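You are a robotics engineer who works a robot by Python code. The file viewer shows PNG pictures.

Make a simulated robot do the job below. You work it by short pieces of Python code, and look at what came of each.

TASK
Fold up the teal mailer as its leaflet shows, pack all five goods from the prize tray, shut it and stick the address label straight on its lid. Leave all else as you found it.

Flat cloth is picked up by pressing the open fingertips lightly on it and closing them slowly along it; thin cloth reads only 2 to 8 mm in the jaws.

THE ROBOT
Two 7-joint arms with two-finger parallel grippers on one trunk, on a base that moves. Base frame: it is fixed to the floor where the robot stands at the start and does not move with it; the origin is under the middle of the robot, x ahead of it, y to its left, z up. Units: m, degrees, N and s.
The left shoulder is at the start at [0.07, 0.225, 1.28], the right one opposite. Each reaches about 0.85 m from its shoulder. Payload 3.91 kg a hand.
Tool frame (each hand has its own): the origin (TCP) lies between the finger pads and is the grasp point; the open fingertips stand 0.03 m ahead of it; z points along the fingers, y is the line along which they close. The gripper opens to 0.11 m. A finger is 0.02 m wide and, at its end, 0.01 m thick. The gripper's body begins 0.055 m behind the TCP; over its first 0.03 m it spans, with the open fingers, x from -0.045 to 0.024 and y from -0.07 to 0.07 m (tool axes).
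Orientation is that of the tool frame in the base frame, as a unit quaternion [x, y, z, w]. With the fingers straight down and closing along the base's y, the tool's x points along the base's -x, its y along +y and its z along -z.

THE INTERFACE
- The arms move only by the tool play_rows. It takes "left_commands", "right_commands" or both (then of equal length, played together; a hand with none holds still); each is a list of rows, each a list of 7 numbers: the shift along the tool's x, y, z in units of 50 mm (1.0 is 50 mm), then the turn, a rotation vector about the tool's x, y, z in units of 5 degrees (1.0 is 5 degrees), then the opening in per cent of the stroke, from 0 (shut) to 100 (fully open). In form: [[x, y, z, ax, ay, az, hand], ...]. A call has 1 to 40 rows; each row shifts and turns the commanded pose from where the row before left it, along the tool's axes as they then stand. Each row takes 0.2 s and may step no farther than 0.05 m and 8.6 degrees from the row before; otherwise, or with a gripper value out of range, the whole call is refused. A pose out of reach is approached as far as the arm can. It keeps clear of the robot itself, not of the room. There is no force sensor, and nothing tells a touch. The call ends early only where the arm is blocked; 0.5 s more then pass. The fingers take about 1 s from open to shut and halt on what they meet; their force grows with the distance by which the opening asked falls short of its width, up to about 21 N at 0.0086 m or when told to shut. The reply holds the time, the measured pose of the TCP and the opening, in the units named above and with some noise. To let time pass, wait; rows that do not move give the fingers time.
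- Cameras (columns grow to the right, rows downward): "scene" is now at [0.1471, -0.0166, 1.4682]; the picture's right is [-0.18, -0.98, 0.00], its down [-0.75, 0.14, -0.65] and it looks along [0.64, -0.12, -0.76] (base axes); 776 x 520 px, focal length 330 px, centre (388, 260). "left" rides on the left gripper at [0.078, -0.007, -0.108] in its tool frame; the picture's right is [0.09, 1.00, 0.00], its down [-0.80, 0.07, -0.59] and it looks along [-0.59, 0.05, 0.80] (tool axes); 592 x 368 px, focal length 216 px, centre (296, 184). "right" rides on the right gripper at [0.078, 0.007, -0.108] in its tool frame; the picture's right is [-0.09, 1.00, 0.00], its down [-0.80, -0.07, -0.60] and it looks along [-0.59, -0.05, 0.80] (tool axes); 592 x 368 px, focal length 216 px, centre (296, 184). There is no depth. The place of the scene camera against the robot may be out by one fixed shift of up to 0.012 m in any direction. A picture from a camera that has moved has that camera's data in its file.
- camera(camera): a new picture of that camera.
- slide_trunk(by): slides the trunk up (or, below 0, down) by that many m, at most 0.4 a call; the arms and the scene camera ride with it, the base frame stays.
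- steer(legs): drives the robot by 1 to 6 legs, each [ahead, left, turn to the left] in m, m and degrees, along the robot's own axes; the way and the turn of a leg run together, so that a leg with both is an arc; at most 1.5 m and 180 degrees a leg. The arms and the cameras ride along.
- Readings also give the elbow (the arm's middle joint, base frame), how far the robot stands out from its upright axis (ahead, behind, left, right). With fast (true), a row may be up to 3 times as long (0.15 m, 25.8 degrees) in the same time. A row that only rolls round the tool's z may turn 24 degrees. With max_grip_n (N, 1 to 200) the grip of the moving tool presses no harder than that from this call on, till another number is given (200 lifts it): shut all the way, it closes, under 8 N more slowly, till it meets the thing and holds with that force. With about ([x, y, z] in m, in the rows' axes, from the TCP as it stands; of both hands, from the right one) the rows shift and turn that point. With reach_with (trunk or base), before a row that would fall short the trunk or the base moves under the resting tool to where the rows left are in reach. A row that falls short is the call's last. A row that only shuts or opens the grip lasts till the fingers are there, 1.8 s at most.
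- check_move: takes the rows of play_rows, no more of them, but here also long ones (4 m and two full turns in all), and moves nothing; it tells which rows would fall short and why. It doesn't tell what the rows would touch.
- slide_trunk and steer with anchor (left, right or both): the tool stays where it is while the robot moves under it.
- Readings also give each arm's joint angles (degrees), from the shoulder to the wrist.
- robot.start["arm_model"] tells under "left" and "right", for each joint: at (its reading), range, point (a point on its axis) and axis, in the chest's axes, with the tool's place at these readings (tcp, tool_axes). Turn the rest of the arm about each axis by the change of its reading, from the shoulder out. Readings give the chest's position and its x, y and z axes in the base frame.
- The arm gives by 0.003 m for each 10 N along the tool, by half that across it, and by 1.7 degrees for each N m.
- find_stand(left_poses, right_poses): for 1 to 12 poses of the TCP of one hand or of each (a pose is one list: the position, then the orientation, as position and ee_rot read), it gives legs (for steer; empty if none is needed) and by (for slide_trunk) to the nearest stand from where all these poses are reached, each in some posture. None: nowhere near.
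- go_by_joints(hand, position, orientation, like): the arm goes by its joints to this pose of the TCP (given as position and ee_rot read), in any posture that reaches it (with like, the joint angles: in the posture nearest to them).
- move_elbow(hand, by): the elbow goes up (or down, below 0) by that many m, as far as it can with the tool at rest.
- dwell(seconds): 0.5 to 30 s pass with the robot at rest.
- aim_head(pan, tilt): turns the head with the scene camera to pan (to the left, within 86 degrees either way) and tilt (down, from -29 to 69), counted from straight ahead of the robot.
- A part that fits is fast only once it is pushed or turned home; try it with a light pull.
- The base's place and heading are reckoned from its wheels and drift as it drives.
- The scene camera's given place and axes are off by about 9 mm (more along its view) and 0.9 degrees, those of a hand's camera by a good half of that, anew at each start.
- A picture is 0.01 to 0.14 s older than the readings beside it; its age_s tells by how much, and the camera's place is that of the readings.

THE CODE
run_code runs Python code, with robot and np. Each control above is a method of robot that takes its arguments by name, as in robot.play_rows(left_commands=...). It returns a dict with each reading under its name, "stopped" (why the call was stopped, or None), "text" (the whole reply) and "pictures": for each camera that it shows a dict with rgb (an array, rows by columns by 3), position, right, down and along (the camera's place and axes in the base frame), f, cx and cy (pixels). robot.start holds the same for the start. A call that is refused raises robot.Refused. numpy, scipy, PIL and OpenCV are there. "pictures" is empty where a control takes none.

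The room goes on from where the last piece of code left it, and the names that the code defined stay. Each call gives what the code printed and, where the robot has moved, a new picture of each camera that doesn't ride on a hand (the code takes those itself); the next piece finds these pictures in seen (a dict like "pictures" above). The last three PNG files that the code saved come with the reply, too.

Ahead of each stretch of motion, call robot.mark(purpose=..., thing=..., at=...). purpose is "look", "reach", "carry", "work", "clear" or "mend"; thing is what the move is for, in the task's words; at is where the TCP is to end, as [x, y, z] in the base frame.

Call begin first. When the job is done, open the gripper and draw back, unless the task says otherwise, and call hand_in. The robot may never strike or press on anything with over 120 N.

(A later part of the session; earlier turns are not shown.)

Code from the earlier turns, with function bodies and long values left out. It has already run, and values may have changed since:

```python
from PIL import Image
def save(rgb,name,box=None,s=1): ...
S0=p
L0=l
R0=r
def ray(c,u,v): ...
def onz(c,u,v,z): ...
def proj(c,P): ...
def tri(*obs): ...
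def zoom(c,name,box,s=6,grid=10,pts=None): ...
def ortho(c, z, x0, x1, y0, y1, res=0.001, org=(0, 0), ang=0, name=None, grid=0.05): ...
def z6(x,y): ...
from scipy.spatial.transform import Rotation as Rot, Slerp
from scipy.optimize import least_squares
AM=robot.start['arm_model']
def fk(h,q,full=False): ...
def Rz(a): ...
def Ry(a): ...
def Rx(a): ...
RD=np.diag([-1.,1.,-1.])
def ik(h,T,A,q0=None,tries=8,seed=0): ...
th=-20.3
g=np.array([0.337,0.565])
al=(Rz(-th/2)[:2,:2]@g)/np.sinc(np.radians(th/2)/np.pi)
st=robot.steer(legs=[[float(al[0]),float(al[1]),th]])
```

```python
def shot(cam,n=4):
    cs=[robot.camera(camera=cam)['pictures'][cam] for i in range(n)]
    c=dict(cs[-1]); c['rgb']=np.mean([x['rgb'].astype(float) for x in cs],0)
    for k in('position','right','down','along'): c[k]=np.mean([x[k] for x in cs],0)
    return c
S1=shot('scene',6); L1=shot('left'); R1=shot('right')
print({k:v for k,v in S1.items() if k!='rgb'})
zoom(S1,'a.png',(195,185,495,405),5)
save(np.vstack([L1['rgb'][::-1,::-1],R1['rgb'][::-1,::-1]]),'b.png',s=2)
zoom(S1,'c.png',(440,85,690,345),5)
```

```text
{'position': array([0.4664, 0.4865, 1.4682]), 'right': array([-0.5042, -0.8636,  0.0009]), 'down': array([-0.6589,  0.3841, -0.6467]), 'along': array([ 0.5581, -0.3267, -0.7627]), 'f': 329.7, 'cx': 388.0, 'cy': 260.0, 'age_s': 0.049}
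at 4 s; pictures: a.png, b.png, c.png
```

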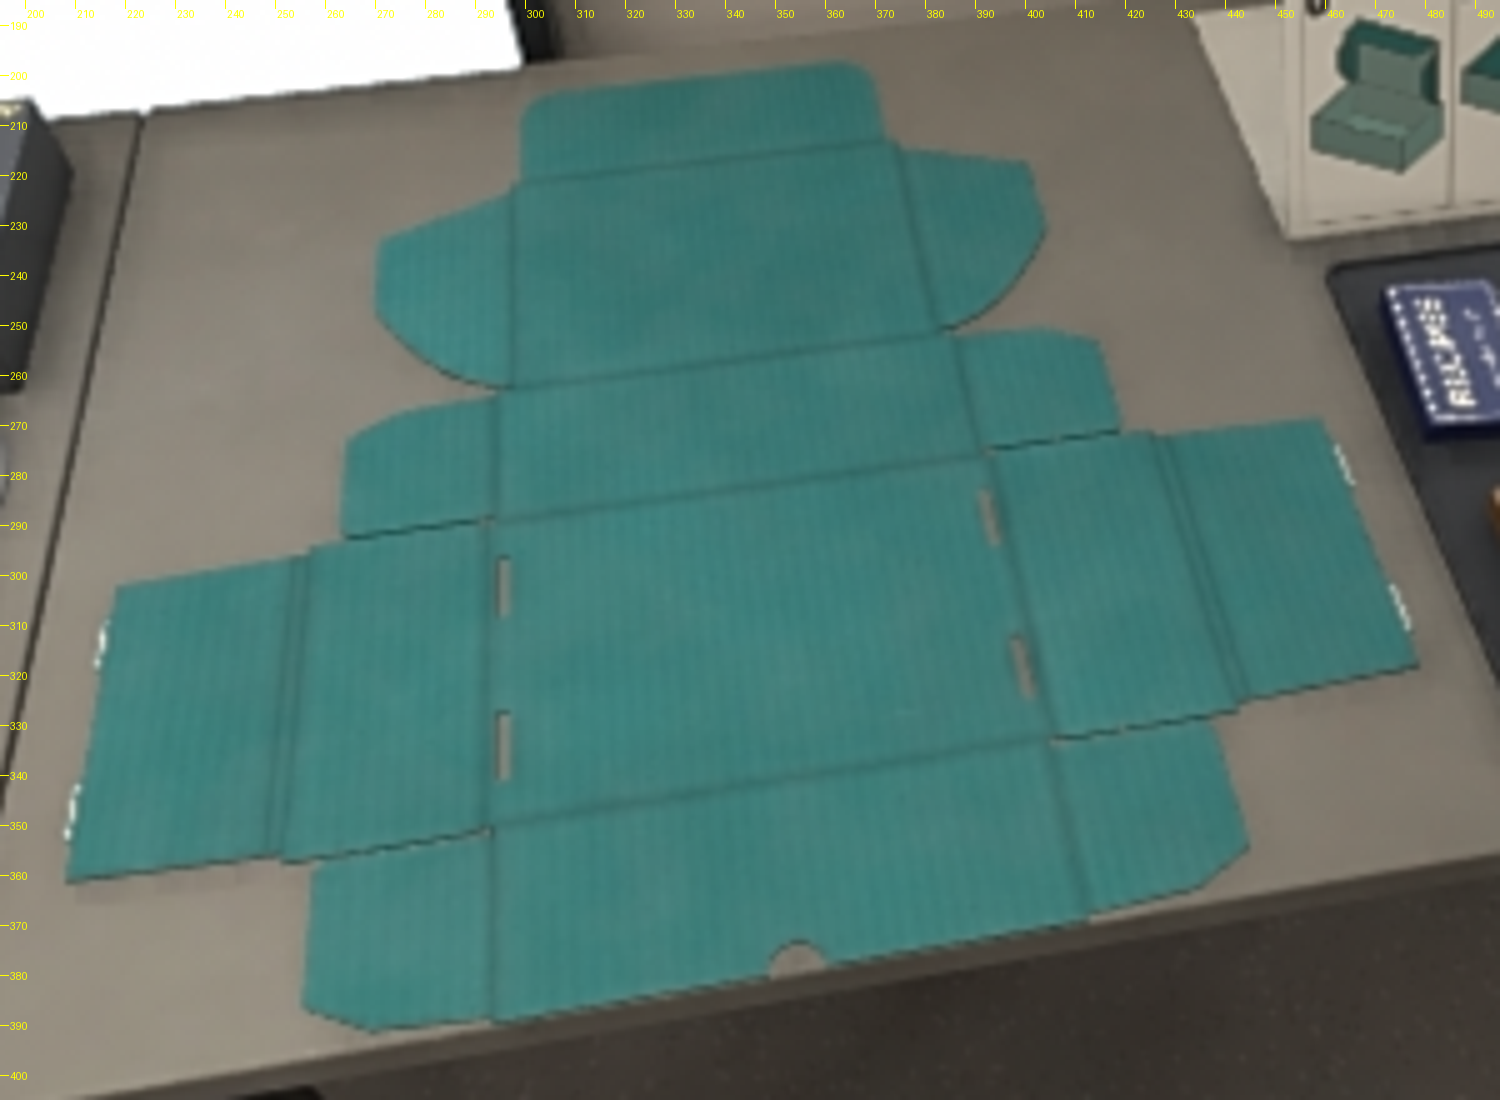

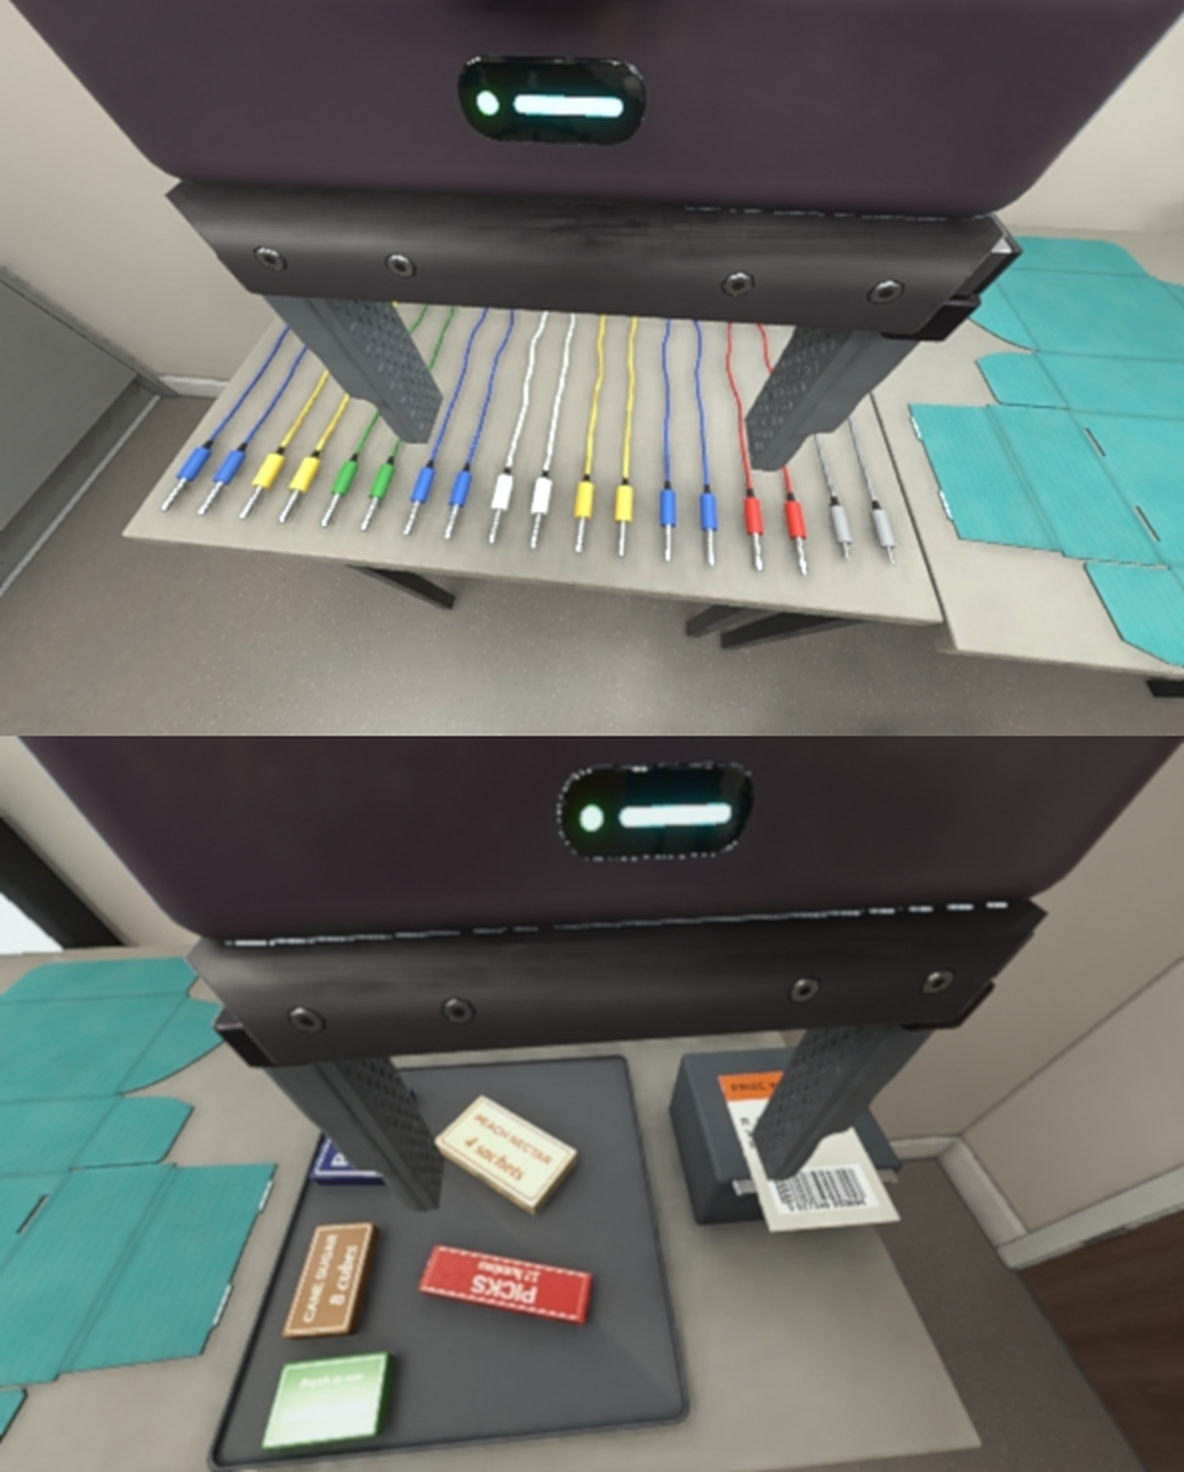

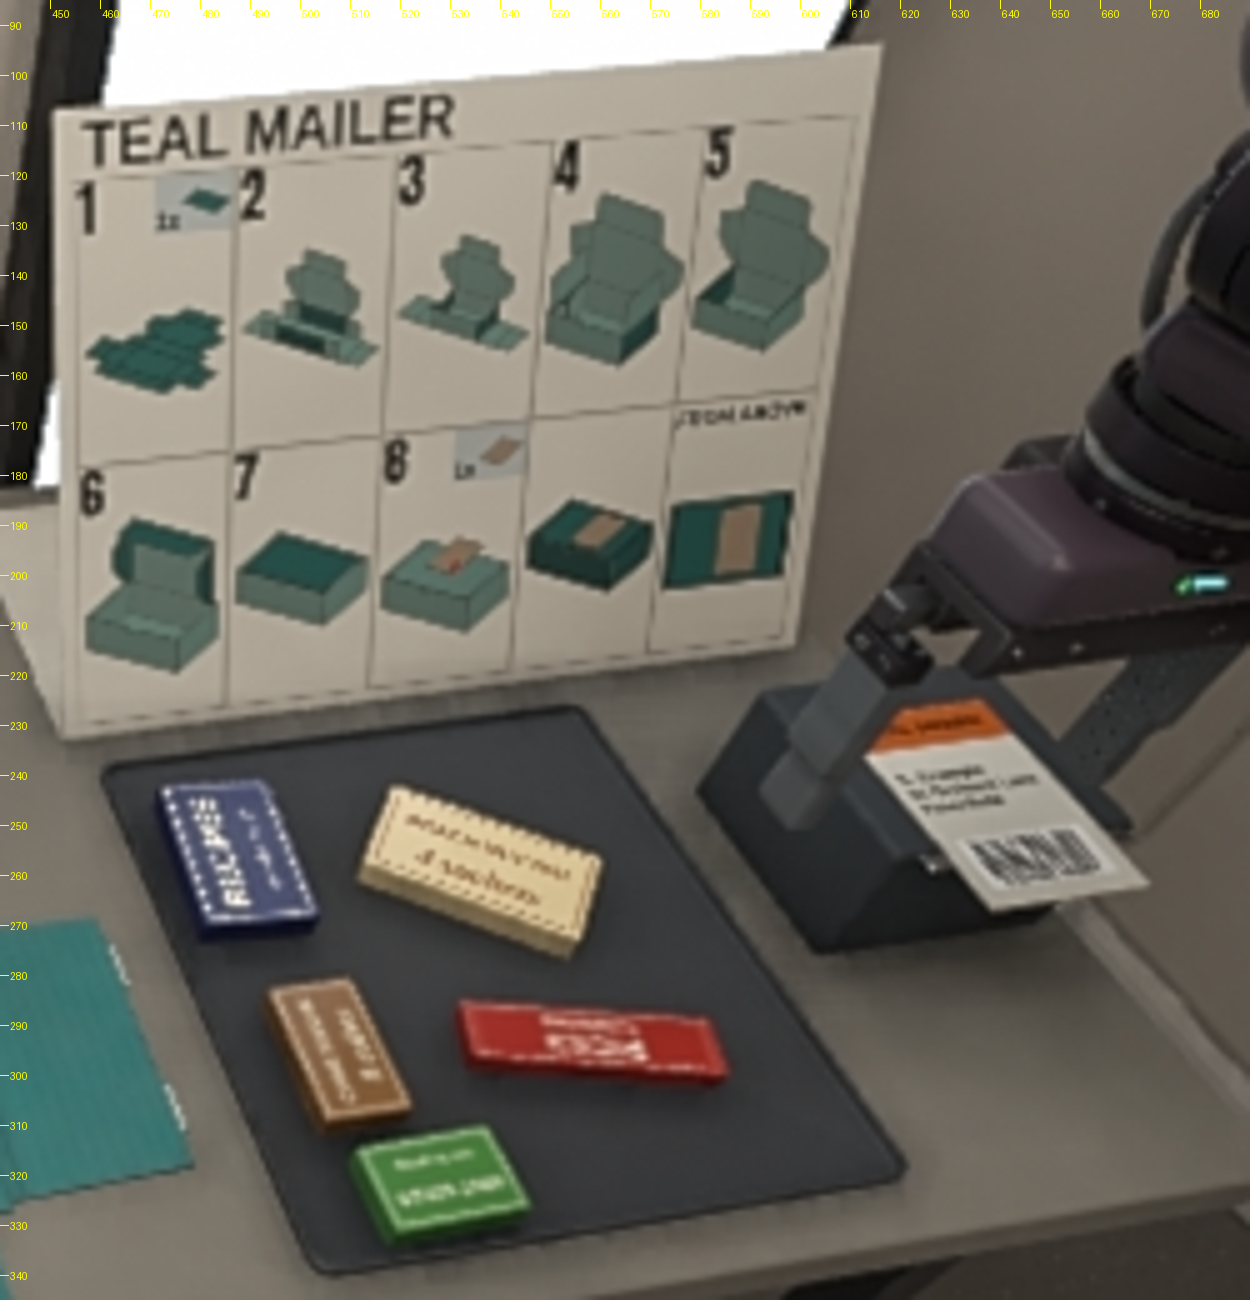

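```python
zoom(L1,'a.png',(0,20,160,260),6)
zoom(R1,'b.png',(420,0,592,260),6)
save(np.hstack([np.array(Image.fromarray(L1['rgb'].astype(np.uint8)).crop((160,120,430,230))),np.array(Image.fromarray(R1['rgb'].astype(np.uint8)).crop((160,120,430,230)))]).reshape(110,2,270,3).transpose(1,0,2,3).reshape(220,270,3),'c.png',s=5)
```

```text
at 4 s; pictures: a.png, b.png, c.png
```

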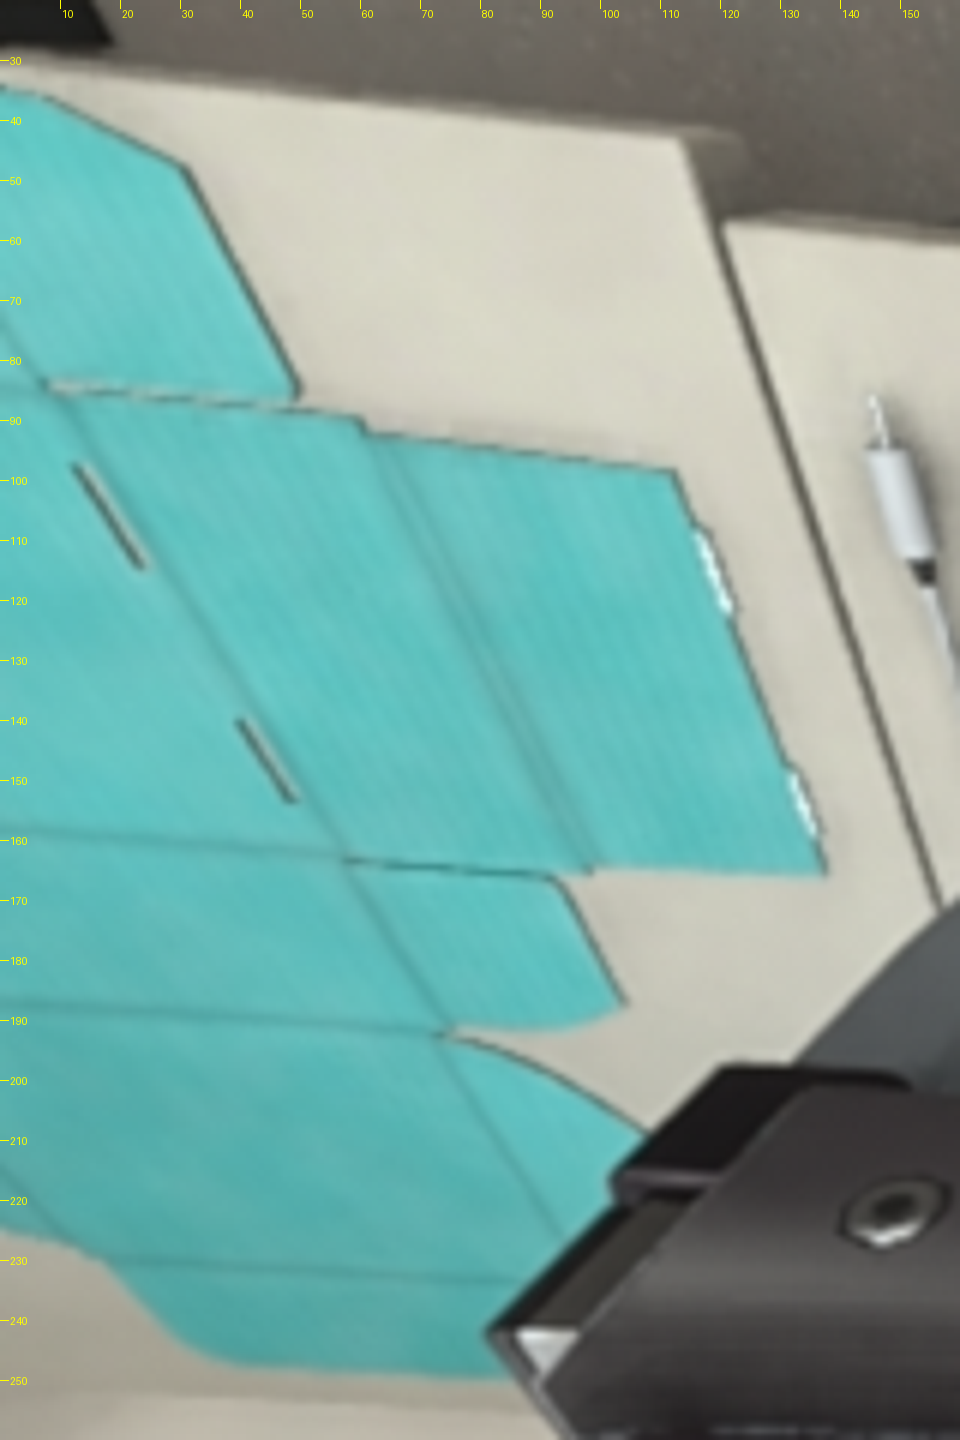

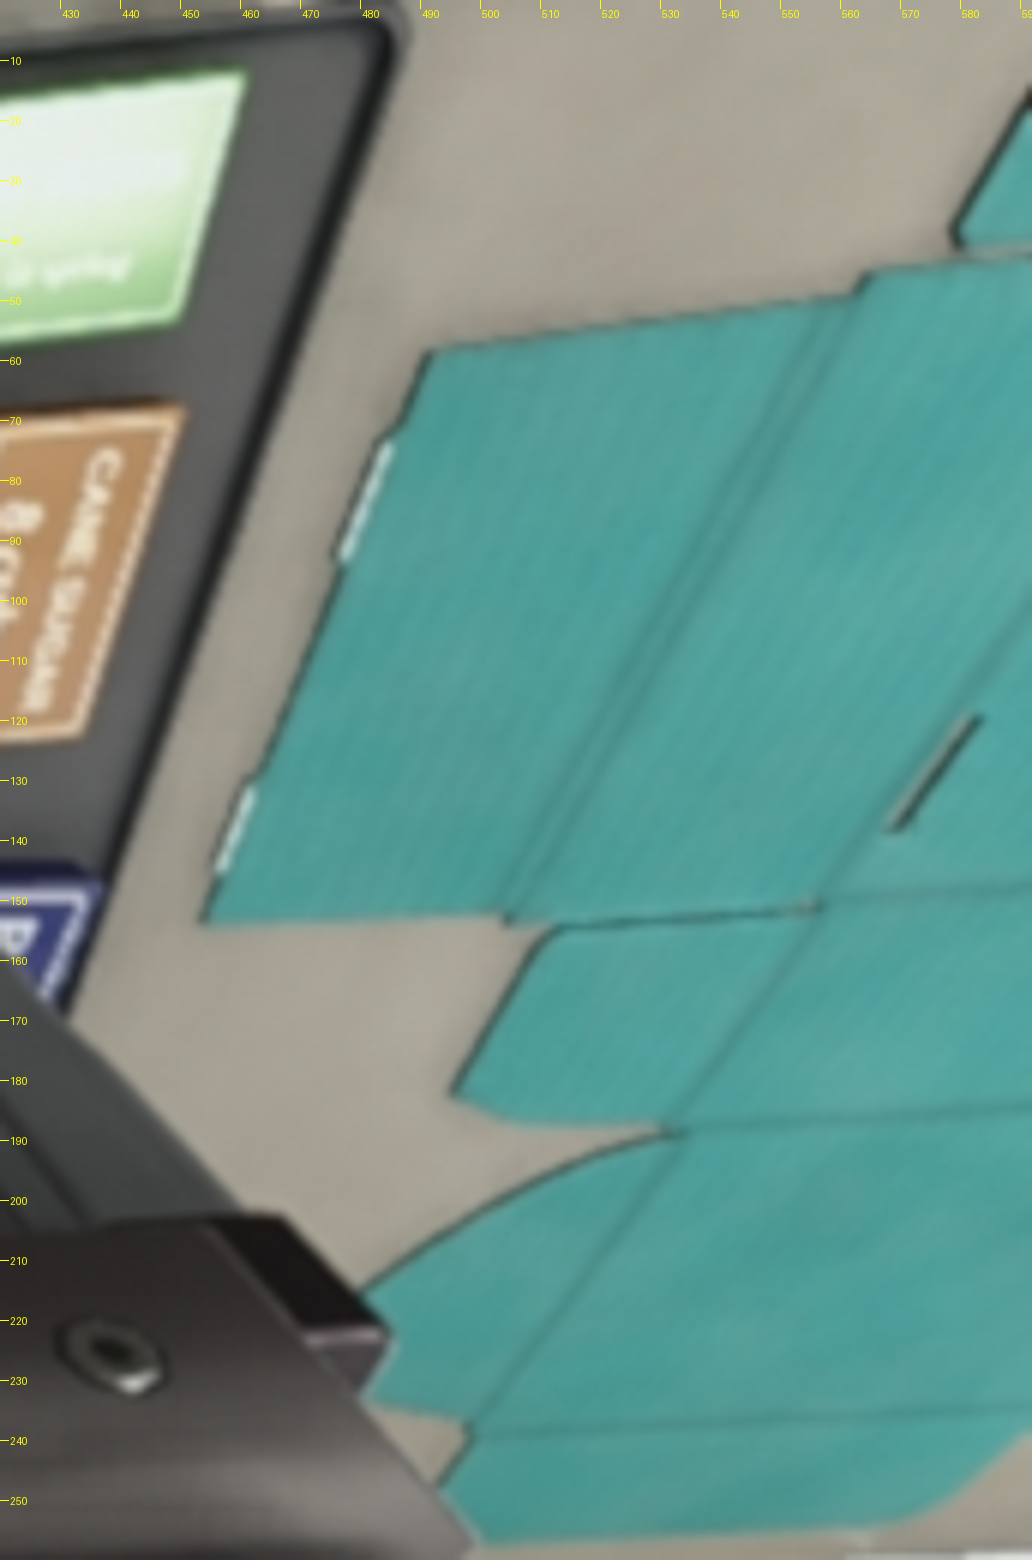

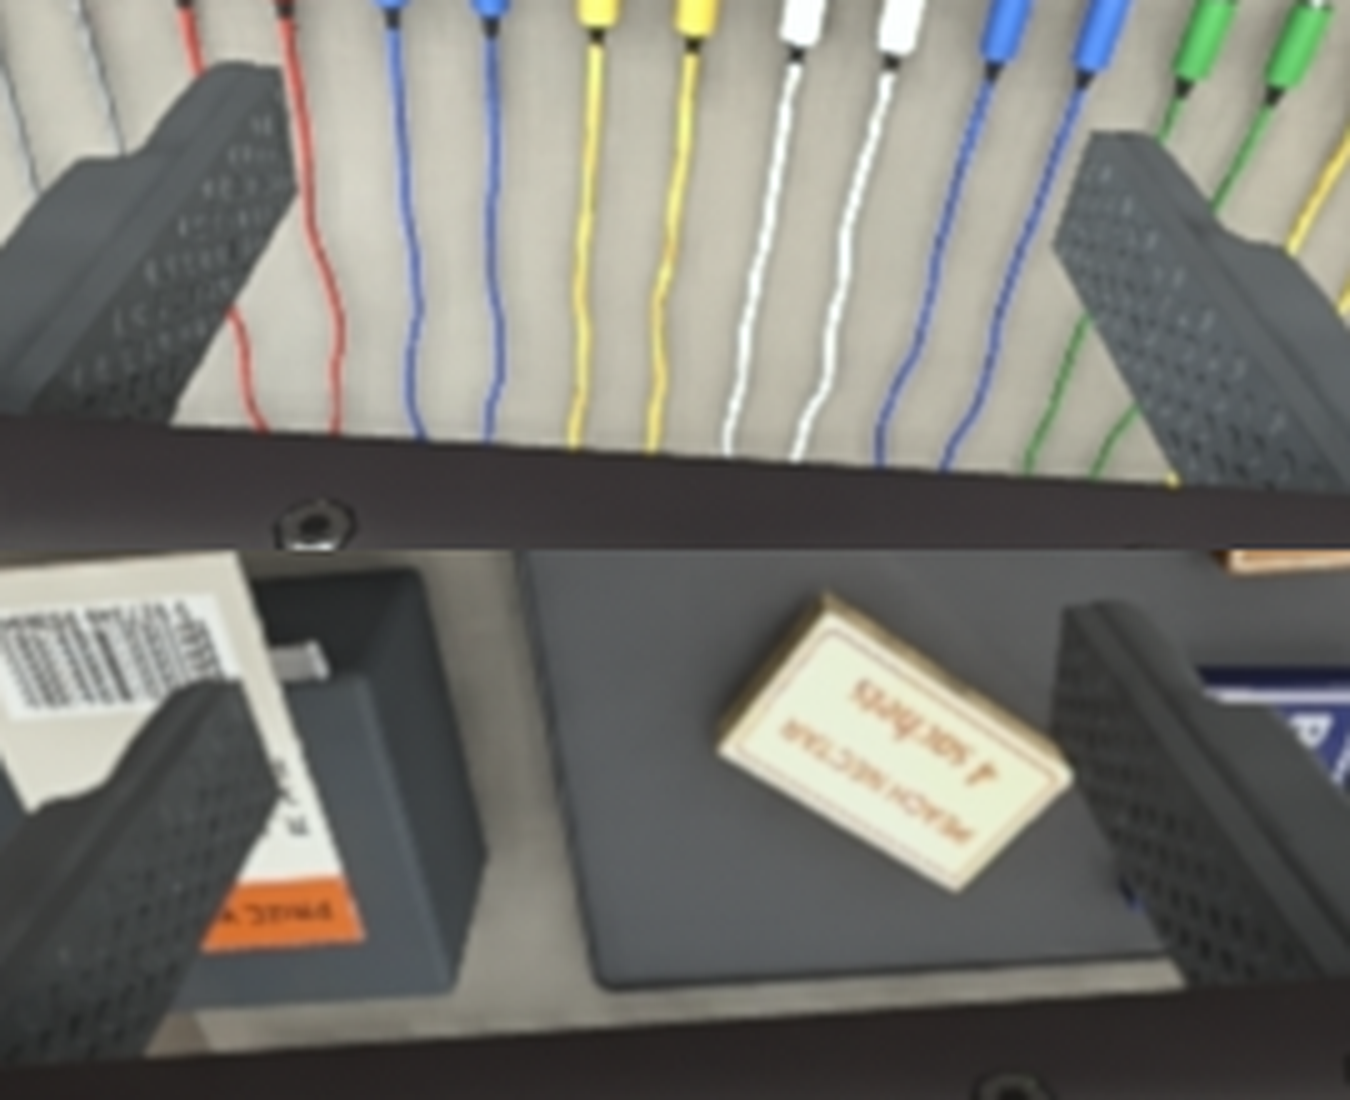

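```python
def Z(org,s): return lambda x,y:(org[0]+x/s,org[1]+y/s)
zs=Z((195,185),5); zl=Z((0,20),6); zr=Z((420,0),6); zf=Z((160,120),5); zh=Z((570,20),5)
S1['cam']='scene';L1['cam']='left';R1['cam']='right';S0['cam']='scene';L0['cam']='left';R0['cam']='right'
OBS={} # name -> list of (pic,u,v)
def add(n,*o): OBS.setdefault(n,[]).extend([(c,*uv) for c,uv in o])
add('slotLFn',(S1,zs(503,780)),(L1,zl(76,465))); add('slotLFf',(S1,zs(503,712)),(L1,zl(144,570)))
add('slotLBn',(S1,zs(503,617)),(L1,zl(240,720))); add('slotLBf',(S1,zs(503,557)),(L1,zl(294,802)))
add('slotRBn',(S1,zs(995,545)),(R1,zr(979,717))); add('slotRBf',(S1,zs(985,490)),(R1,zr(892,830)))
add('inLF',(S1,zs(67,882)),(L1,zl(675,470))); add('inLB',(S1,zs(118,587)),(L1,zl(827,876)))
add('outLF',(S1,zs(281,861)),(L1,zl(358,418))); add('outLB',(S1,zs(311,548)),(L1,zl(593,877)))
add('inRF',(S1,zs(1418,664)),(R1,zr(428,352))); add('inRB',(S1,zs(1322,420)),(R1,zr(201,924)))
add('outRF',(S1,zs(1238,709)),(R1,zr(866,272))); add('outRB',(S1,zs(1153,432)),(R1,zr(503,925)))
add('earLFb',(S1,zs(313,866)),(L1,zl(299,398))); add('earLFf',(S1,zs(302,1005)),(L1,zl(187,168)))
add('earLBf',(S1,zs(342,539)),(L1,zl(555,880))); add('earLBb',(S1,zs(347,441)),(L1,zl(626,1005)))
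add('earRBf',(S1,zs(1121,429)),(R1,zr(545,930))); add('earRBb',(S1,zs(1099,341)),(R1,zr(452,1093)))
add('lidL',(S1,zs(513,388)),(L1,zl(435,1034))); add('lidR',(S1,zs(940,331)),(R1,zr(686,1132)))
add('tuckR',(S1,zs(897,143)),(R1,zr(466,1438)),(L1,zl(85,1255)))
add('tabFL',(S1,(183.5,408.5)),(L1,zl(682,141)))
z2=Z((440,85),5); rr=lambda x,y:(592-x/2,368-(y-736)/2)
add('labFL',(S1,z2(993,911)),(R1,rr(770,1231))); add('labFR',(S1,z2(1149,883)),(R1,rr(900,1219)))
add('tabFR',(S1,(695.5,320.5)),(R1,rr(981,1445)))
add('redBL',(S1,z2(458,1001)),(R1,rr(435,1246))); add('redBR',(S1,z2(711,1018)),(R1,rr(593,1271)))
add('tanB',(S1,z2(394,785)),(R1,rr(482,1096))); add('tanR',(S1,z2(604,857)),(R1,rr(578,1154)))
add('dispFL',(S1,z2(818,951)),(R1,rr(698,1222)))
def pose(stt,h): return np.array(stt[h+'_position']),Rot.from_quat(stt[h+'_ee_rot']).as_matrix()
def now(n=6):
    ss=[robot.camera(camera='left') for i in range(n)]
    out={}
    for h in('left','right'):
        P=np.mean([s[h+'_position'] for s in ss],0); Rm=Rot.from_quat([s[h+'_ee_rot'] for s in ss]).mean().as_matrix()
        out[h]=(P,Rm,np.mean([s[h+'_opening'] for s in ss]))
    out['st']=ss[-1]
    return out
N1=now(10)
KN=[] # known points (pic,u,v,P,sigma)
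def known(c,uv,hp,loc,sg=1.0): KN.append((c,uv[0],uv[1],hp[0]+hp[1]@np.array(loc),sg))
for uv,loc in [((281,68),(.01,-.055,.03)),((298,190),(-.01,-.055,.03)),((1091,131),(.01,.055,.03)),((1053,243),(-.01,.055,.03))]: known(L1,zf(*uv),N1['left'],loc)
for uv,loc in [((243,132),(.01,-.055,.03)),((279,245),(-.01,-.055,.03)),((1063,58),(.01,.055,.03)),((1052,185),(-.01,.055,.03))]: known(R1,zf(*uv),N1['right'],loc)
for uv,loc in [((110,1120),(-.01,.065,.03)),((146,1159),(.01,.065,.03)),((400,1075),(-.01,-.055,.03)),((440,1115),(.01,-.055,.03))]: known(S1,zh(*uv),N1['right'],loc,0.7)
for c,u,v,P,sg in KN: print(c['cam'],(u,v),proj(c,P).round(1))
CAL={k:np.zeros(6) for k in('scene','left','right')}
def corr(c,cal=None):
    e=(cal or CAL)[c['cam']]; M=np.array([c['right'],c['down'],c['along']]).T
    U,_,Vt=np.linalg.svd(M); M=U@Vt
    M2=M@Rot.from_rotvec(e[3:]).as_matrix()
    d=dict(c); d.update(position=c['position']+M@e[:3],right=M2[:,0],down=M2[:,1],along=M2[:,2]); return d
FLAT={n:0.002 for n in OBS if n.startswith('slot')}; FLAT.update(tabFL=0,tabFR=0,dispFL=0)
def BA(verbose=True):
    names=list(OBS); P0=[tri(*[(corr(c),u,v) for c,u,v in OBS[n]])[0] for n in names]
    x0=np.r_[np.concatenate([CAL[k] for k in CAL]),0.86,np.ravel(P0)]
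    def f(x):
        cal={k:x[6*i:6*i+6] for i,k in enumerate(CAL)}; cache={}
        def cc(c):
            if id(c) not in cache: cache[id(c)]=corr(c,cal)
            return cache[id(c)]
        r=[cal['scene'][:3]/[.006,.006,.009],cal['scene'][3:]/0.011]
        for k in('left','right'): r+=[cal[k][:3]/.0035,cal[k][3:]/0.006]
        for i,n in enumerate(names):
            P=x[19+3*i:22+3*i]
            for c,u,v in OBS[n]: r.append((proj(cc(c),P)-(u,v))/0.5)
            if n in FLAT: r.append([(P[2]-x[18]-FLAT[n])/0.0007])
        for c,u,v,P,sg in KN: r.append((proj(cc(c),P)-(u,v))/sg)
        return np.concatenate(r)
    s=least_squares(f,x0,loss='soft_l1',x_scale=0.01)
    cov=np.linalg.inv(s.jac.T@s.jac)
    for i,k in enumerate(CAL): CAL[k]=s.x[6*i:6*i+6]
    if verbose:
        for k in CAL: print(k,(CAL[k][:3]*1000).round(1),np.degrees(CAL[k][3:]).round(2))
        print('table',s.x[18],np.sqrt(cov[18,18]),'rms',np.sqrt(np.mean(s.fun**2)))
    return {n:s.x[19+3*i:22+3*i] for i,n in enumerate(names)},s.x[18]
PT,ZT=BA()
for n,P in PT.items(): print(n,P.round(4),[np.round(proj(corr(c),P)-(u,v),1).tolist() for c,u,v in OBS[n]])
```

```text
Traceback (most recent call last):
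  File "code10", line 35, in <module>
    N1=now(10)
  File "code10", line 31, in now
    P=np.mean([s[h+'_position'] for s in ss],0); Rm=Rot.from_quat([s[h+'_ee_rot'] for s in ss]).mean().as_matrix()
               ~^^^^^^^^^^^^^^^
KeyError: 'left_position'
at 4 s; pictures: none, as the robot has not moved
```

```python
x=robot.camera(camera='left'); print(x.keys(), x['text'])
x=robot.check_move(left_commands=[[0,0,0,0,0,0,100]]); print(x)
print([m for m in dir(robot) if not m.startswith('_')])
```

```text
dict_keys(['stopped', 'text', 'taken', 'pictures']) taken
{'stopped': None, 'text': 'every row is in reach', 'every row is in reach': '', 'pictures': {}}
['Refused', 'start']
at 4 s; pictures: scene
```

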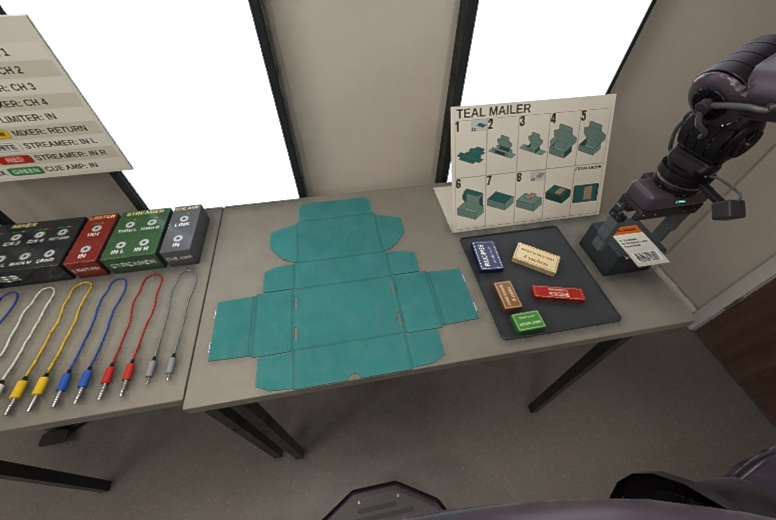

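```python
cs=[robot.camera(camera='left')['pictures']['left'] for i in range(5)]
print([c['position'] for c in cs],[c['along'] for c in cs])
def camM(c):
    M=np.array([c['right'],c['down'],c['along']]).T; U,_,Vt=np.linalg.svd(M); return U@Vt
for h,a,b in(('left',L0,L1),('right',R0,R1)):
    for c,s_ in((a,robot.start),(b,st)):
        P,A=pose(s_,h); print(h,(A.T@(c['position']-P)).round(4),(A.T@camM(c)).round(4).T.tolist())
```

```text
[array([0.8378, 0.9935, 1.2434]), array([0.8378, 0.9935, 1.2434]), array([0.8378, 0.9935, 1.2434]), array([0.8378, 0.9935, 1.2434]), array([0.8378, 0.9935, 1.2434])] [array([ 0.5728, -0.1526, -0.8053]), array([ 0.5728, -0.1526, -0.8053]), array([ 0.5728, -0.1526, -0.8053]), array([ 0.5728, -0.1526, -0.8053]), array([ 0.5728, -0.1526, -0.8053])]
left [ 0.0792 -0.0084 -0.1075] [[0.0892, 0.996, -0.0005], [-0.8002, 0.0714, -0.5954], [-0.593, 0.0535, 0.8034]]
left [ 0.0771 -0.0064 -0.1085] [[0.0889, 0.996, -0.0003], [-0.8021, 0.0714, -0.5928], [-0.5905, 0.0529, 0.8053]]
right [ 0.0773  0.008  -0.1104] [[-0.0872, 0.9962, 0.0019], [-0.8018, -0.069, -0.5936], [-0.5912, -0.0532, 0.8048]]
right [ 0.0781  0.0071 -0.1087] [[-0.0877, 0.9961, -0.0005], [-0.8013, -0.0709, -0.5941], [-0.5918, -0.0517, 0.8044]]
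at 4 s; pictures: none, as the robot has not moved
```

```python
CT={'left':(np.array([.078,-.007,-.1084]),np.array([[0.0884,0.9961,0],[-0.8015,0.0711,-0.5938],[-0.5915,0.0525,0.8046]]).T),
    'right':(np.array([.078,.007,-.1084]),np.array([[-0.0884,0.9961,0],[-0.8015,-0.0711,-0.5938],[-0.5915,-0.0525,0.8046]]).T)}
def handof(c):
    t,M=CT[c['cam']]; U,_,Vt=np.linalg.svd(M); A=camM(c)@(U@Vt).T; return c['position']-A@t,A
def shot(cam,n=3):
    cs=[robot.camera(camera=cam)['pictures'][cam] for i in range(n)]
    c=dict(cs[-1]); c['rgb']=np.mean([x['rgb'].astype(float) for x in cs],0); c['cam']=cam
    return c
N1={'left':handof(L1),'right':handof(R1)}
KN=[]
def known(c,uv,hp,loc,sg=1.0): KN.append((c,uv[0],uv[1],hp[0]+hp[1]@np.array(loc),sg))
for uv,loc in [((281,68),(.01,-.055,.03)),((298,190),(-.01,-.055,.03)),((1091,131),(.01,.055,.03)),((1053,243),(-.01,.055,.03))]: known(L1,zf(*uv),N1['left'],loc)
for uv,loc in [((243,132),(.01,-.055,.03)),((279,245),(-.01,-.055,.03)),((1063,58),(.01,.055,.03)),((1052,185),(-.01,.055,.03))]: known(R1,zf(*uv),N1['right'],loc)
for uv,loc in [((110,1120),(-.01,.065,.03)),((146,1159),(.01,.065,.03)),((400,1075),(-.01,-.055,.03)),((440,1115),(.01,-.055,.03))]: known(S1,zh(*uv),N1['right'],loc,0.7)
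for c,u,v,P,sg in KN: print(c['cam'],(u,v),proj(c,P).round(1))
CAL={k:np.zeros(6) for k in('scene','left','right')}
def corr(c,cal=None):
    e=(cal or CAL)[c['cam']]; M=camM(c)
    M2=M@Rot.from_rotvec(e[3:]).as_matrix()
    d=dict(c); d.update(position=c['position']+M@e[:3],right=M2[:,0],down=M2[:,1],along=M2[:,2]); return d
FLAT={n:0.002 for n in OBS if n.startswith('slot')}; FLAT.update(tabFL=0,tabFR=0,dispFL=0)
def BA(verbose=True):
    names=list(OBS); P0=[tri(*[(corr(c),u,v) for c,u,v in OBS[n]])[0] for n in names]
    x0=np.r_[np.concatenate([CAL[k] for k in CAL]),0.86,np.ravel(P0)]
    def f(x):
        cal={k:x[6*i:6*i+6] for i,k in enumerate(CAL)}; cache={}
        def cc(c):
            if id(c) not in cache: cache[id(c)]=corr(c,cal)
            return cache[id(c)]
        r=[cal['scene'][:3]/[.006,.006,.009],cal['scene'][3:]/0.011]
        for k in('left','right'): r+=[cal[k][:3]/.0035,cal[k][3:]/0.006]
        for i,n in enumerate(names):
            P=x[19+3*i:22+3*i]
            for c,u,v in OBS[n]: r.append((proj(cc(c),P)-(u,v))/0.5)
            if n in FLAT: r.append([(P[2]-x[18]-FLAT[n])/0.0007])
        for c,u,v,P,sg in KN: r.append((proj(cc(c),P)-(u,v))/sg)
        return np.concatenate(r)
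    s=least_squares(f,x0,loss='soft_l1',x_scale=0.01,max_nfev=40)
    cov=np.linalg.inv(s.jac.T@s.jac)
    for i,k in enumerate(CAL): CAL[k]=s.x[6*i:6*i+6]
    if verbose:
        for k in CAL: print(k,(CAL[k][:3]*1000).round(1),np.degrees(CAL[k][3:]).round(2))
        print('table',s.x[18],np.sqrt(cov[18,18]),'rms',np.sqrt(np.mean(s.fun**2)))
    return {n:s.x[19+3*i:22+3*i] for i,n in enumerate(names)},s.x[18]
PT,ZT=BA()
for n,P in PT.items(): print(n,P.round(4),[np.round(proj(corr(c),P)-(u,v),1).tolist() for c,u,v in OBS[n]])
for c,u,v,P,sg in KN: print(c['cam'],(proj(corr(c),P)-(u,v)).round(1))
```

```text
left (216.2, 133.6) [218.  138.9]
left (219.6, 158.0) [221.4 163.8]
left (378.2, 146.2) [373.7 151.5]
left (370.6, 168.6) [365.9 174.6]
right (208.6, 146.4) [218.3 151.5]
right (215.8, 169.0) [226.1 174.6]
right (372.6, 131.6) [374. 139.]
right (370.4, 157.0) [370.6 163.8]
scene (592.0, 244.0) [598.7 249. ]
scene (599.2, 251.8) [605.3 257.2]
scene (650.0, 235.0) [657.9 240.4]
scene (658.0, 243.0) [665.6 248.3]
scene [ -0.1  -3.8 -12.8] [-1.17  0.26  0.22]
left [-2.   3.3  6.1] [0.12 0.3  0.33]
right [3.8 2.3 8.7] [-0.36 -0.06  0.44]
table 0.8494775344191449 0.001980683227141296 rms 0.5641480340556847
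slotLFn [0.814  0.4996 0.8515] [[-0.0, -0.2], [0.0, -0.1]]
slotLFf [0.8425 0.4887 0.8515] [[0.1, 0.1], [0.0, 0.1]]
slotLBn [0.8873 0.472  0.8515] [[0.0, -0.3], [0.1, -0.3]]
slotLBf [0.9157 0.4611 0.8516] [[0.1, 0.2], [0.1, 0.1]]
slotRBn [0.8096 0.2665 0.8515] [[-0.1, -0.2], [-0.0, -0.2]]
slotRBf [0.8374 0.2549 0.8515] [[-0.0, -0.0], [-0.0, -0.0]]
inLF [0.8595 0.6624 0.8519] [[-0.0, -0.0], [0.0, -0.0]]
inLB [0.9864 0.6138 0.8533] [[0.0, 0.1], [-0.0, 0.1]]
outLF [0.825  0.5877 0.852 ] [[0.0, 0.1], [-0.0, 0.1]]
outLB [0.9655 0.5341 0.8514] [[-0.0, -0.2], [0.0, -0.2]]
inRF [0.6641 0.1408 0.8499] [[0.1, 0.3], [0.1, 0.2]]
inRB [0.7912 0.0928 0.8499] [[-0.0, -0.1], [-0.0, -0.1]]
outRF [0.6864 0.2206 0.85  ] [[0.1, 0.2], [0.0, 0.1]]
outRB [0.8269 0.1672 0.8501] [[-0.0, -0.2], [-0.0, -0.1]]
earLFb [0.8165 0.5773 0.8524] [[-0.0, -0.0], [0.0, -0.0]]
earLFf [0.7662 0.5971 0.8505] [[0.0, 0.0], [-0.0, 0.0]]
earLBf [0.9631 0.5206 0.8515] [[-0.0, -0.2], [0.0, -0.1]]
earLBb [1.0156 0.5018 0.8514] [[0.0, 0.2], [-0.0, 0.2]]
earRBf [0.836  0.1792 0.8484] [[0.0, 0.2], [0.0, 0.2]]
earRBb [0.8864 0.1586 0.8502] [[0.0, 0.3], [0.0, 0.2]]
lidL [1.0076 0.4219 0.8508] [[-0.0, -0.1], [0.0, -0.1]]
lidR [0.9329 0.2238 0.8509] [[-0.0, -0.0], [-0.0, -0.0]]
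tuckR [1.0666 0.1738 0.851 ] [[0.1, -0.8], [0.1, -0.6], [0.0, 0.1]]
tabFL [0.7935 0.7207 0.8493] [[-0.2, -0.1], [-0.1, 0.0]]
labFL [ 0.5615 -0.1935  0.9248] [[-0.2, -0.3], [-0.1, -0.1]]
labFR [ 0.5354 -0.2629  0.9269] [[0.1, 0.1], [0.1, 0.1]]
tabFR [ 0.4233 -0.2605  0.8493] [[0.4, -0.9], [0.2, -0.1]]
redBL [ 0.663  -0.0106  0.863 ] [[0.1, 0.4], [0.1, 0.2]]
redBR [ 0.5997 -0.102   0.8643] [[-0.2, -0.4], [-0.1, -0.2]]
tanB [ 0.7734 -0.0784  0.8664] [[0.0, 0.3], [0.0, 0.2]]
tanR [ 0.685  -0.1295  0.8672] [[0.1, 1.1], [0.1, 0.4]]
dispFL [ 0.6018 -0.1901  0.8496] [[-0.3, 0.2], [-0.2, 0.0]]
left [ 0.  -0.7]
left [0.3 1.3]
left [ 0.1 -0.7]
left [-0.6  1.3]
right [-0.7 -0.8]
right [1.4 1.3]
right [ 0.3 -1. ]
right [-0.8  0.5]
scene [ 0.3 -0.2]
scene [-0.6  0.1]
scene [0.2 0.1]
scene [-0.5 -0.2]
at 4 s; pictures: none, as the robot has not moved
```

```python
S1c=corr(S1)
B={n:onz(S1c,*zs(*p),0.8515) for n,p in dict(FL=(488,829),FR=(1052,738),BL=(490,521),BR=(985,453)).items()}
C0=np.mean(list(B.values()),0)
dv=B['FL']-B['FR']+B['BL']-B['BR']; du=B['BL']-B['FL']+B['BR']-B['FR']
print(C0,np.degrees(np.arctan2(du[1],du[0])),np.degrees(np.arctan2(dv[1],dv[0]))-90,np.linalg.norm(du)/2,np.linalg.norm(dv)/2)
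d=PT['inLF']+PT['inLB']-PT['inRF']-PT['inRB']; WA=np.degrees(np.arctan2(d[1],d[0]))-90; print(WA)
WO=np.array([C0[0],C0[1],0.85]); WR=Rz(WA)
def toW(P): return (np.asarray(P)-WO)@WR
def toB(P): return np.asarray(P)@WR.T+WO
def cw(c):
    d=corr(c); d['position']=toW(d['position'])
    for k in('right','down','along'): d[k]=WR.T@d[k]
    return d
for n,P in PT.items(): print(n,toW(P).round(4))
print('robot',toW([0.3353,0.5479,0]))
ortho(cw(S1),0.0015,-0.2,0.42,-0.33,0.33,res=0.0005,name='a.png')
```

```text
[0.8262831  0.37787446 0.8515    ] -20.466911836430604 -20.74940281994229 0.15046506489588513 0.23095616772453853
-20.539086249509424
slotLFn [-0.0542  0.1097  0.0015]
slotLFf [-0.0237  0.1095  0.0015]
slotLBn [0.0241 0.1095 0.0015]
slotLBf [0.0545 0.1093 0.0016]
slotRBn [ 0.0235 -0.1101  0.0015]
slotRBf [ 0.0536 -0.1112  0.0015]
inLF [-0.0687  0.2781  0.0019]
inLB [0.0671 0.2771 0.0033]
outLF [-0.0748  0.1961  0.002 ]
outLB [0.0756 0.1952 0.0014]
inRF [-6.870e-02 -2.789e-01 -1.000e-04]
inRB [ 6.710e-02 -2.792e-01 -1.000e-04]
outRF [-0.0758 -0.1964  0.    ]
outRB [ 7.440e-02 -1.971e-01  1.000e-04]
earLFb [-0.0791  0.1833  0.0024]
earLFf [-0.1332  0.1842  0.0005]
earLBf [0.0781 0.1816 0.0015]
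earLBb [0.1338 0.1825 0.0014]
earRBf [ 0.0788 -0.1827 -0.0016]
earRBb [ 0.1332 -0.1842  0.0002]
lidL [0.1543 0.1048 0.0008]
lidR [ 0.1539 -0.1069  0.0009]
tuckR [ 0.2966 -0.1068  0.001 ]
tabFL [-0.151   0.3096 -0.0007]
labFL [-0.0474 -0.628   0.0748]
labFR [-0.0476 -0.7021  0.0769]
tabFR [-1.534e-01 -7.392e-01 -7.000e-04]
redBL [-0.0166 -0.4211  0.013 ]
redBR [-0.0438 -0.5289  0.0143]
tanB [ 0.1106 -0.4458  0.0164]
tanR [ 0.0457 -0.5247  0.0172]
dispFL [-1.090e-02 -6.106e-01 -4.000e-04]
robot [-0.51942564 -0.01304205 -0.85      ]
at 4 s; pictures: a.png
```

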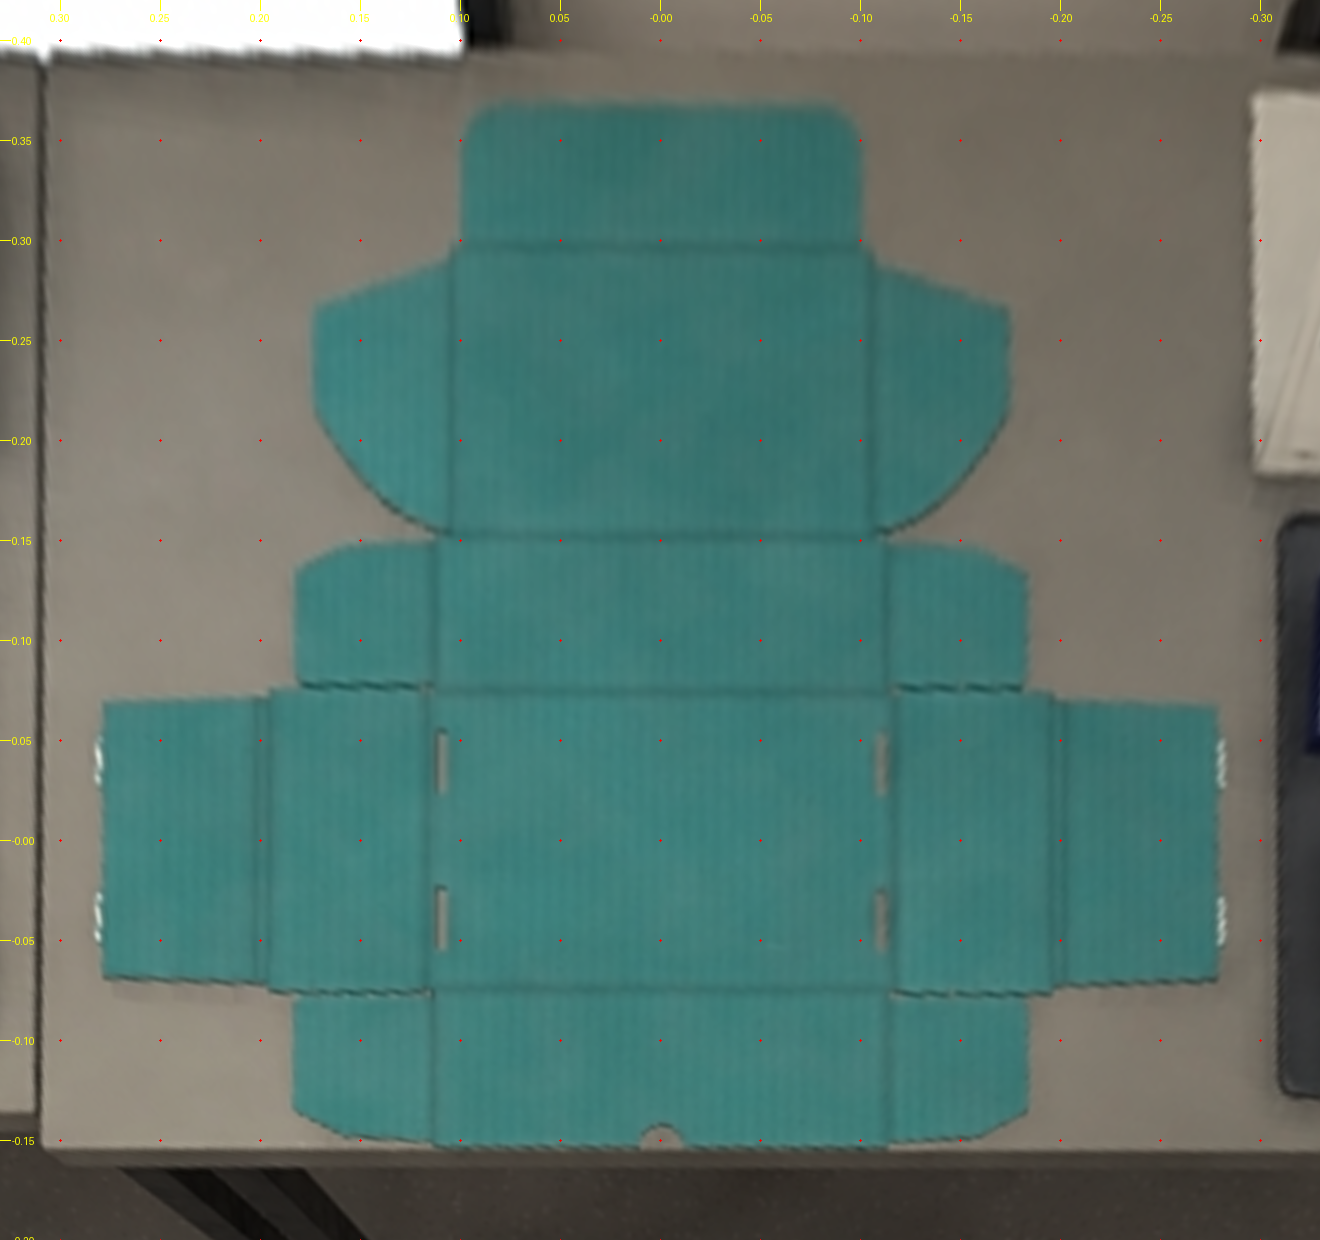

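```python
from scipy.interpolate import CubicSpline, PchipInterpolator
def handW(h):
    c=robot.camera(camera=h)['pictures'][h]; c['cam']=h; P,A=handof(c); return toW(P),WR.T@A
CMD={h:[*handW(h),100.] for h in('left','right')}
print(CMD)
def rv(A,B): return Rot.from_matrix(A.T@B).as_rotvec()
def rows_of(start,poses):
    P,A,_=start; out=[]
    for Q,Bm,g in poses:
        out.append([*(A.T@(Q-P)/0.05),*(np.degrees(rv(A,Bm))/5),float(np.clip(g,0,100))]); P,A=Q,Bm
    return [[round(float(x),5) for x in r_] for r_ in out]
def tcp(tip,A,off=(0,0,0.03)): return np.asarray(tip,float)-A@np.array(off)
def curve(start,wps,step=0.035,dang=7,n=None,ease=True):
    """smooth path through waypoints [(P,A,g)], sampled into rows"""
    W=[start]+list(wps)
    d=[max(np.linalg.norm(W[i+1][0]-W[i][0])/step,np.degrees(np.linalg.norm(rv(W[i][1],W[i+1][1])))/dang,1e-3) for i in range(len(W)-1)]
    s=np.r_[0,np.cumsum(d)]
    fp=PchipInterpolator(s,np.array([w[0] for w in W])); fr=Slerp(s,Rot.from_matrix([w[1] for w in W]))
    N=n or max(1,int(np.ceil(s[-1]*(1.2 if ease else 1))))
    while True:
        t=np.arange(1,N+1)/N
        if ease and N>3:
            tt=np.linspace(0,1,401); vel=np.minimum(1,np.minimum(tt,1-tt)/0.18+0.15); cum=np.r_[0,np.cumsum((vel[1:]+vel[:-1])/2)]; t=np.interp(t,tt,cum/cum[-1])
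        ss=np.clip(t*s[-1],0,s[-1])
        out=[(fp(x),fr(x).as_matrix(),float(np.interp(x,s,[w[2] for w in W]))) for x in ss]
        R_=np.array(rows_of(start,out))
        if np.linalg.norm(R_[:,:3],axis=1).max()<0.98 and np.linalg.norm(R_[:,3:6],axis=1).max()<1.68: return out
        N+=1
def line(start,end,n):
    fr=Slerp([0,1],Rot.from_matrix([start[1],end[1]]))
    return [(start[0]+(end[0]-start[0])*k/n,fr(k/n).as_matrix(),start[2]+(end[2]-start[2])*k/n) for k in range(1,n+1)]
def pad(l,r):
    if l and r:
        n=max(len(l),len(r)); l=l+[l[-1]]*(n-len(l)); r=r+[r[-1]]*(n-len(r))
    return l,r
def check(l=None,r=None):
    l,r=pad(l,r); kw={}
    def thin(p): return p if len(p)<=40 else [p[int(round(i))] for i in np.linspace(0,len(p)-1,40)]
    if l: kw['left_commands']=rows_of(CMD['left'],thin(l))
    if r: kw['right_commands']=rows_of(CMD['right'],thin(r))
    return robot.check_move(**kw)['text']
LAST={}
def report():
    for h in('left','right'):
        P,A=handW(h); print(h,'TCP',P.round(4),'err mm',((P-CMD[h][0])*1000).round(1),'deg',np.degrees(CMD[h][1]@rv(CMD[h][1],A)).round(1),'open',LAST.get(h+'_opening'),'q',LAST.get(h+'_joint angles'))
def play(l=None,r=None,quiet=False,**kw):
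    global LAST
    l,r=pad(l,r); n=len(l or r)
    for i in range(0,n,40):
        k=dict(kw)
        if l: k['left_commands']=rows_of(CMD['left'],l[i:i+40])
        if r: k['right_commands']=rows_of(CMD['right'],r[i:i+40])
        res=robot.play_rows(**k); LAST=res
        if l: CMD['left']=list(l[i:i+40][-1])
        if r: CMD['right']=list(r[i:i+40][-1])
        if res['stopped']:
            print('STOPPED',res['text']); report(); return False
    if not quiet: report()
    return True
def mark(purpose,thing,P): robot.mark(purpose=purpose,thing=thing,at=[round(float(x),4) for x in toB(P)])
AR=Ry(-25)@RD
print(AR[:,2])
# contact edge of the pitched fingertips = tool (0.01,.,0.03)
E=(0.01,0,0.03)
pre=(tcp((-0.066,-0.02,0.010),AR,E),AR,55.)
pr=curve(CMD['right'],[(tcp((-0.066,-0.12,0.10),AR,E),AR,60.),pre])
print(len(pr),check(r=pr))
print(check(r=pr+line(pre,(tcp((-0.18,-0.02,-0.008),AR,E),AR,55.),5)))
```

```text
{'left': [array([-0.12740562,  0.58827324,  0.2849063 ]), array([[-9.99955947e-01, -9.30712213e-03, -1.21691687e-03],
       [-9.30729506e-03,  9.99956677e-01,  1.36517388e-04],
       [ 1.21559356e-03,  1.47837578e-04, -9.99999250e-01]]), 100.0], 'right': [array([-0.05522921, -0.53161989,  0.20837475]), array([[-9.99953849e-01, -9.47411408e-03, -1.59432876e-03],
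       [-9.47436259e-03,  9.99955106e-01,  1.48386022e-04],
       [ 1.59285136e-03,  1.63484422e-04, -9.99998718e-01]]), 100.0]}
[ 0.42261826  0.         -0.90630779]
19 right hand would fall short: row 14, 15, 16, 17, 18, 19 (row 14: joint 1, 2, 7 at its end (1 is at the shoulder); short by 0.031 m and 2.0 degrees; another posture of the arm reaches the last pose; with reach_with the robot looks for a place from which the rows are in reach)
right hand would fall short: row 14, 15, 16, 17, 18, 19, 20, 21, 22, 23, 24 (row 14: joint 1, 2, 7 at its end (1 is at the shoulder); short by 0.031 m and 2.0 degrees; another posture of the arm reaches the last pose; with reach_with the robot looks for a place from which the rows are in reach)
at 4 s; pictures: scene
```

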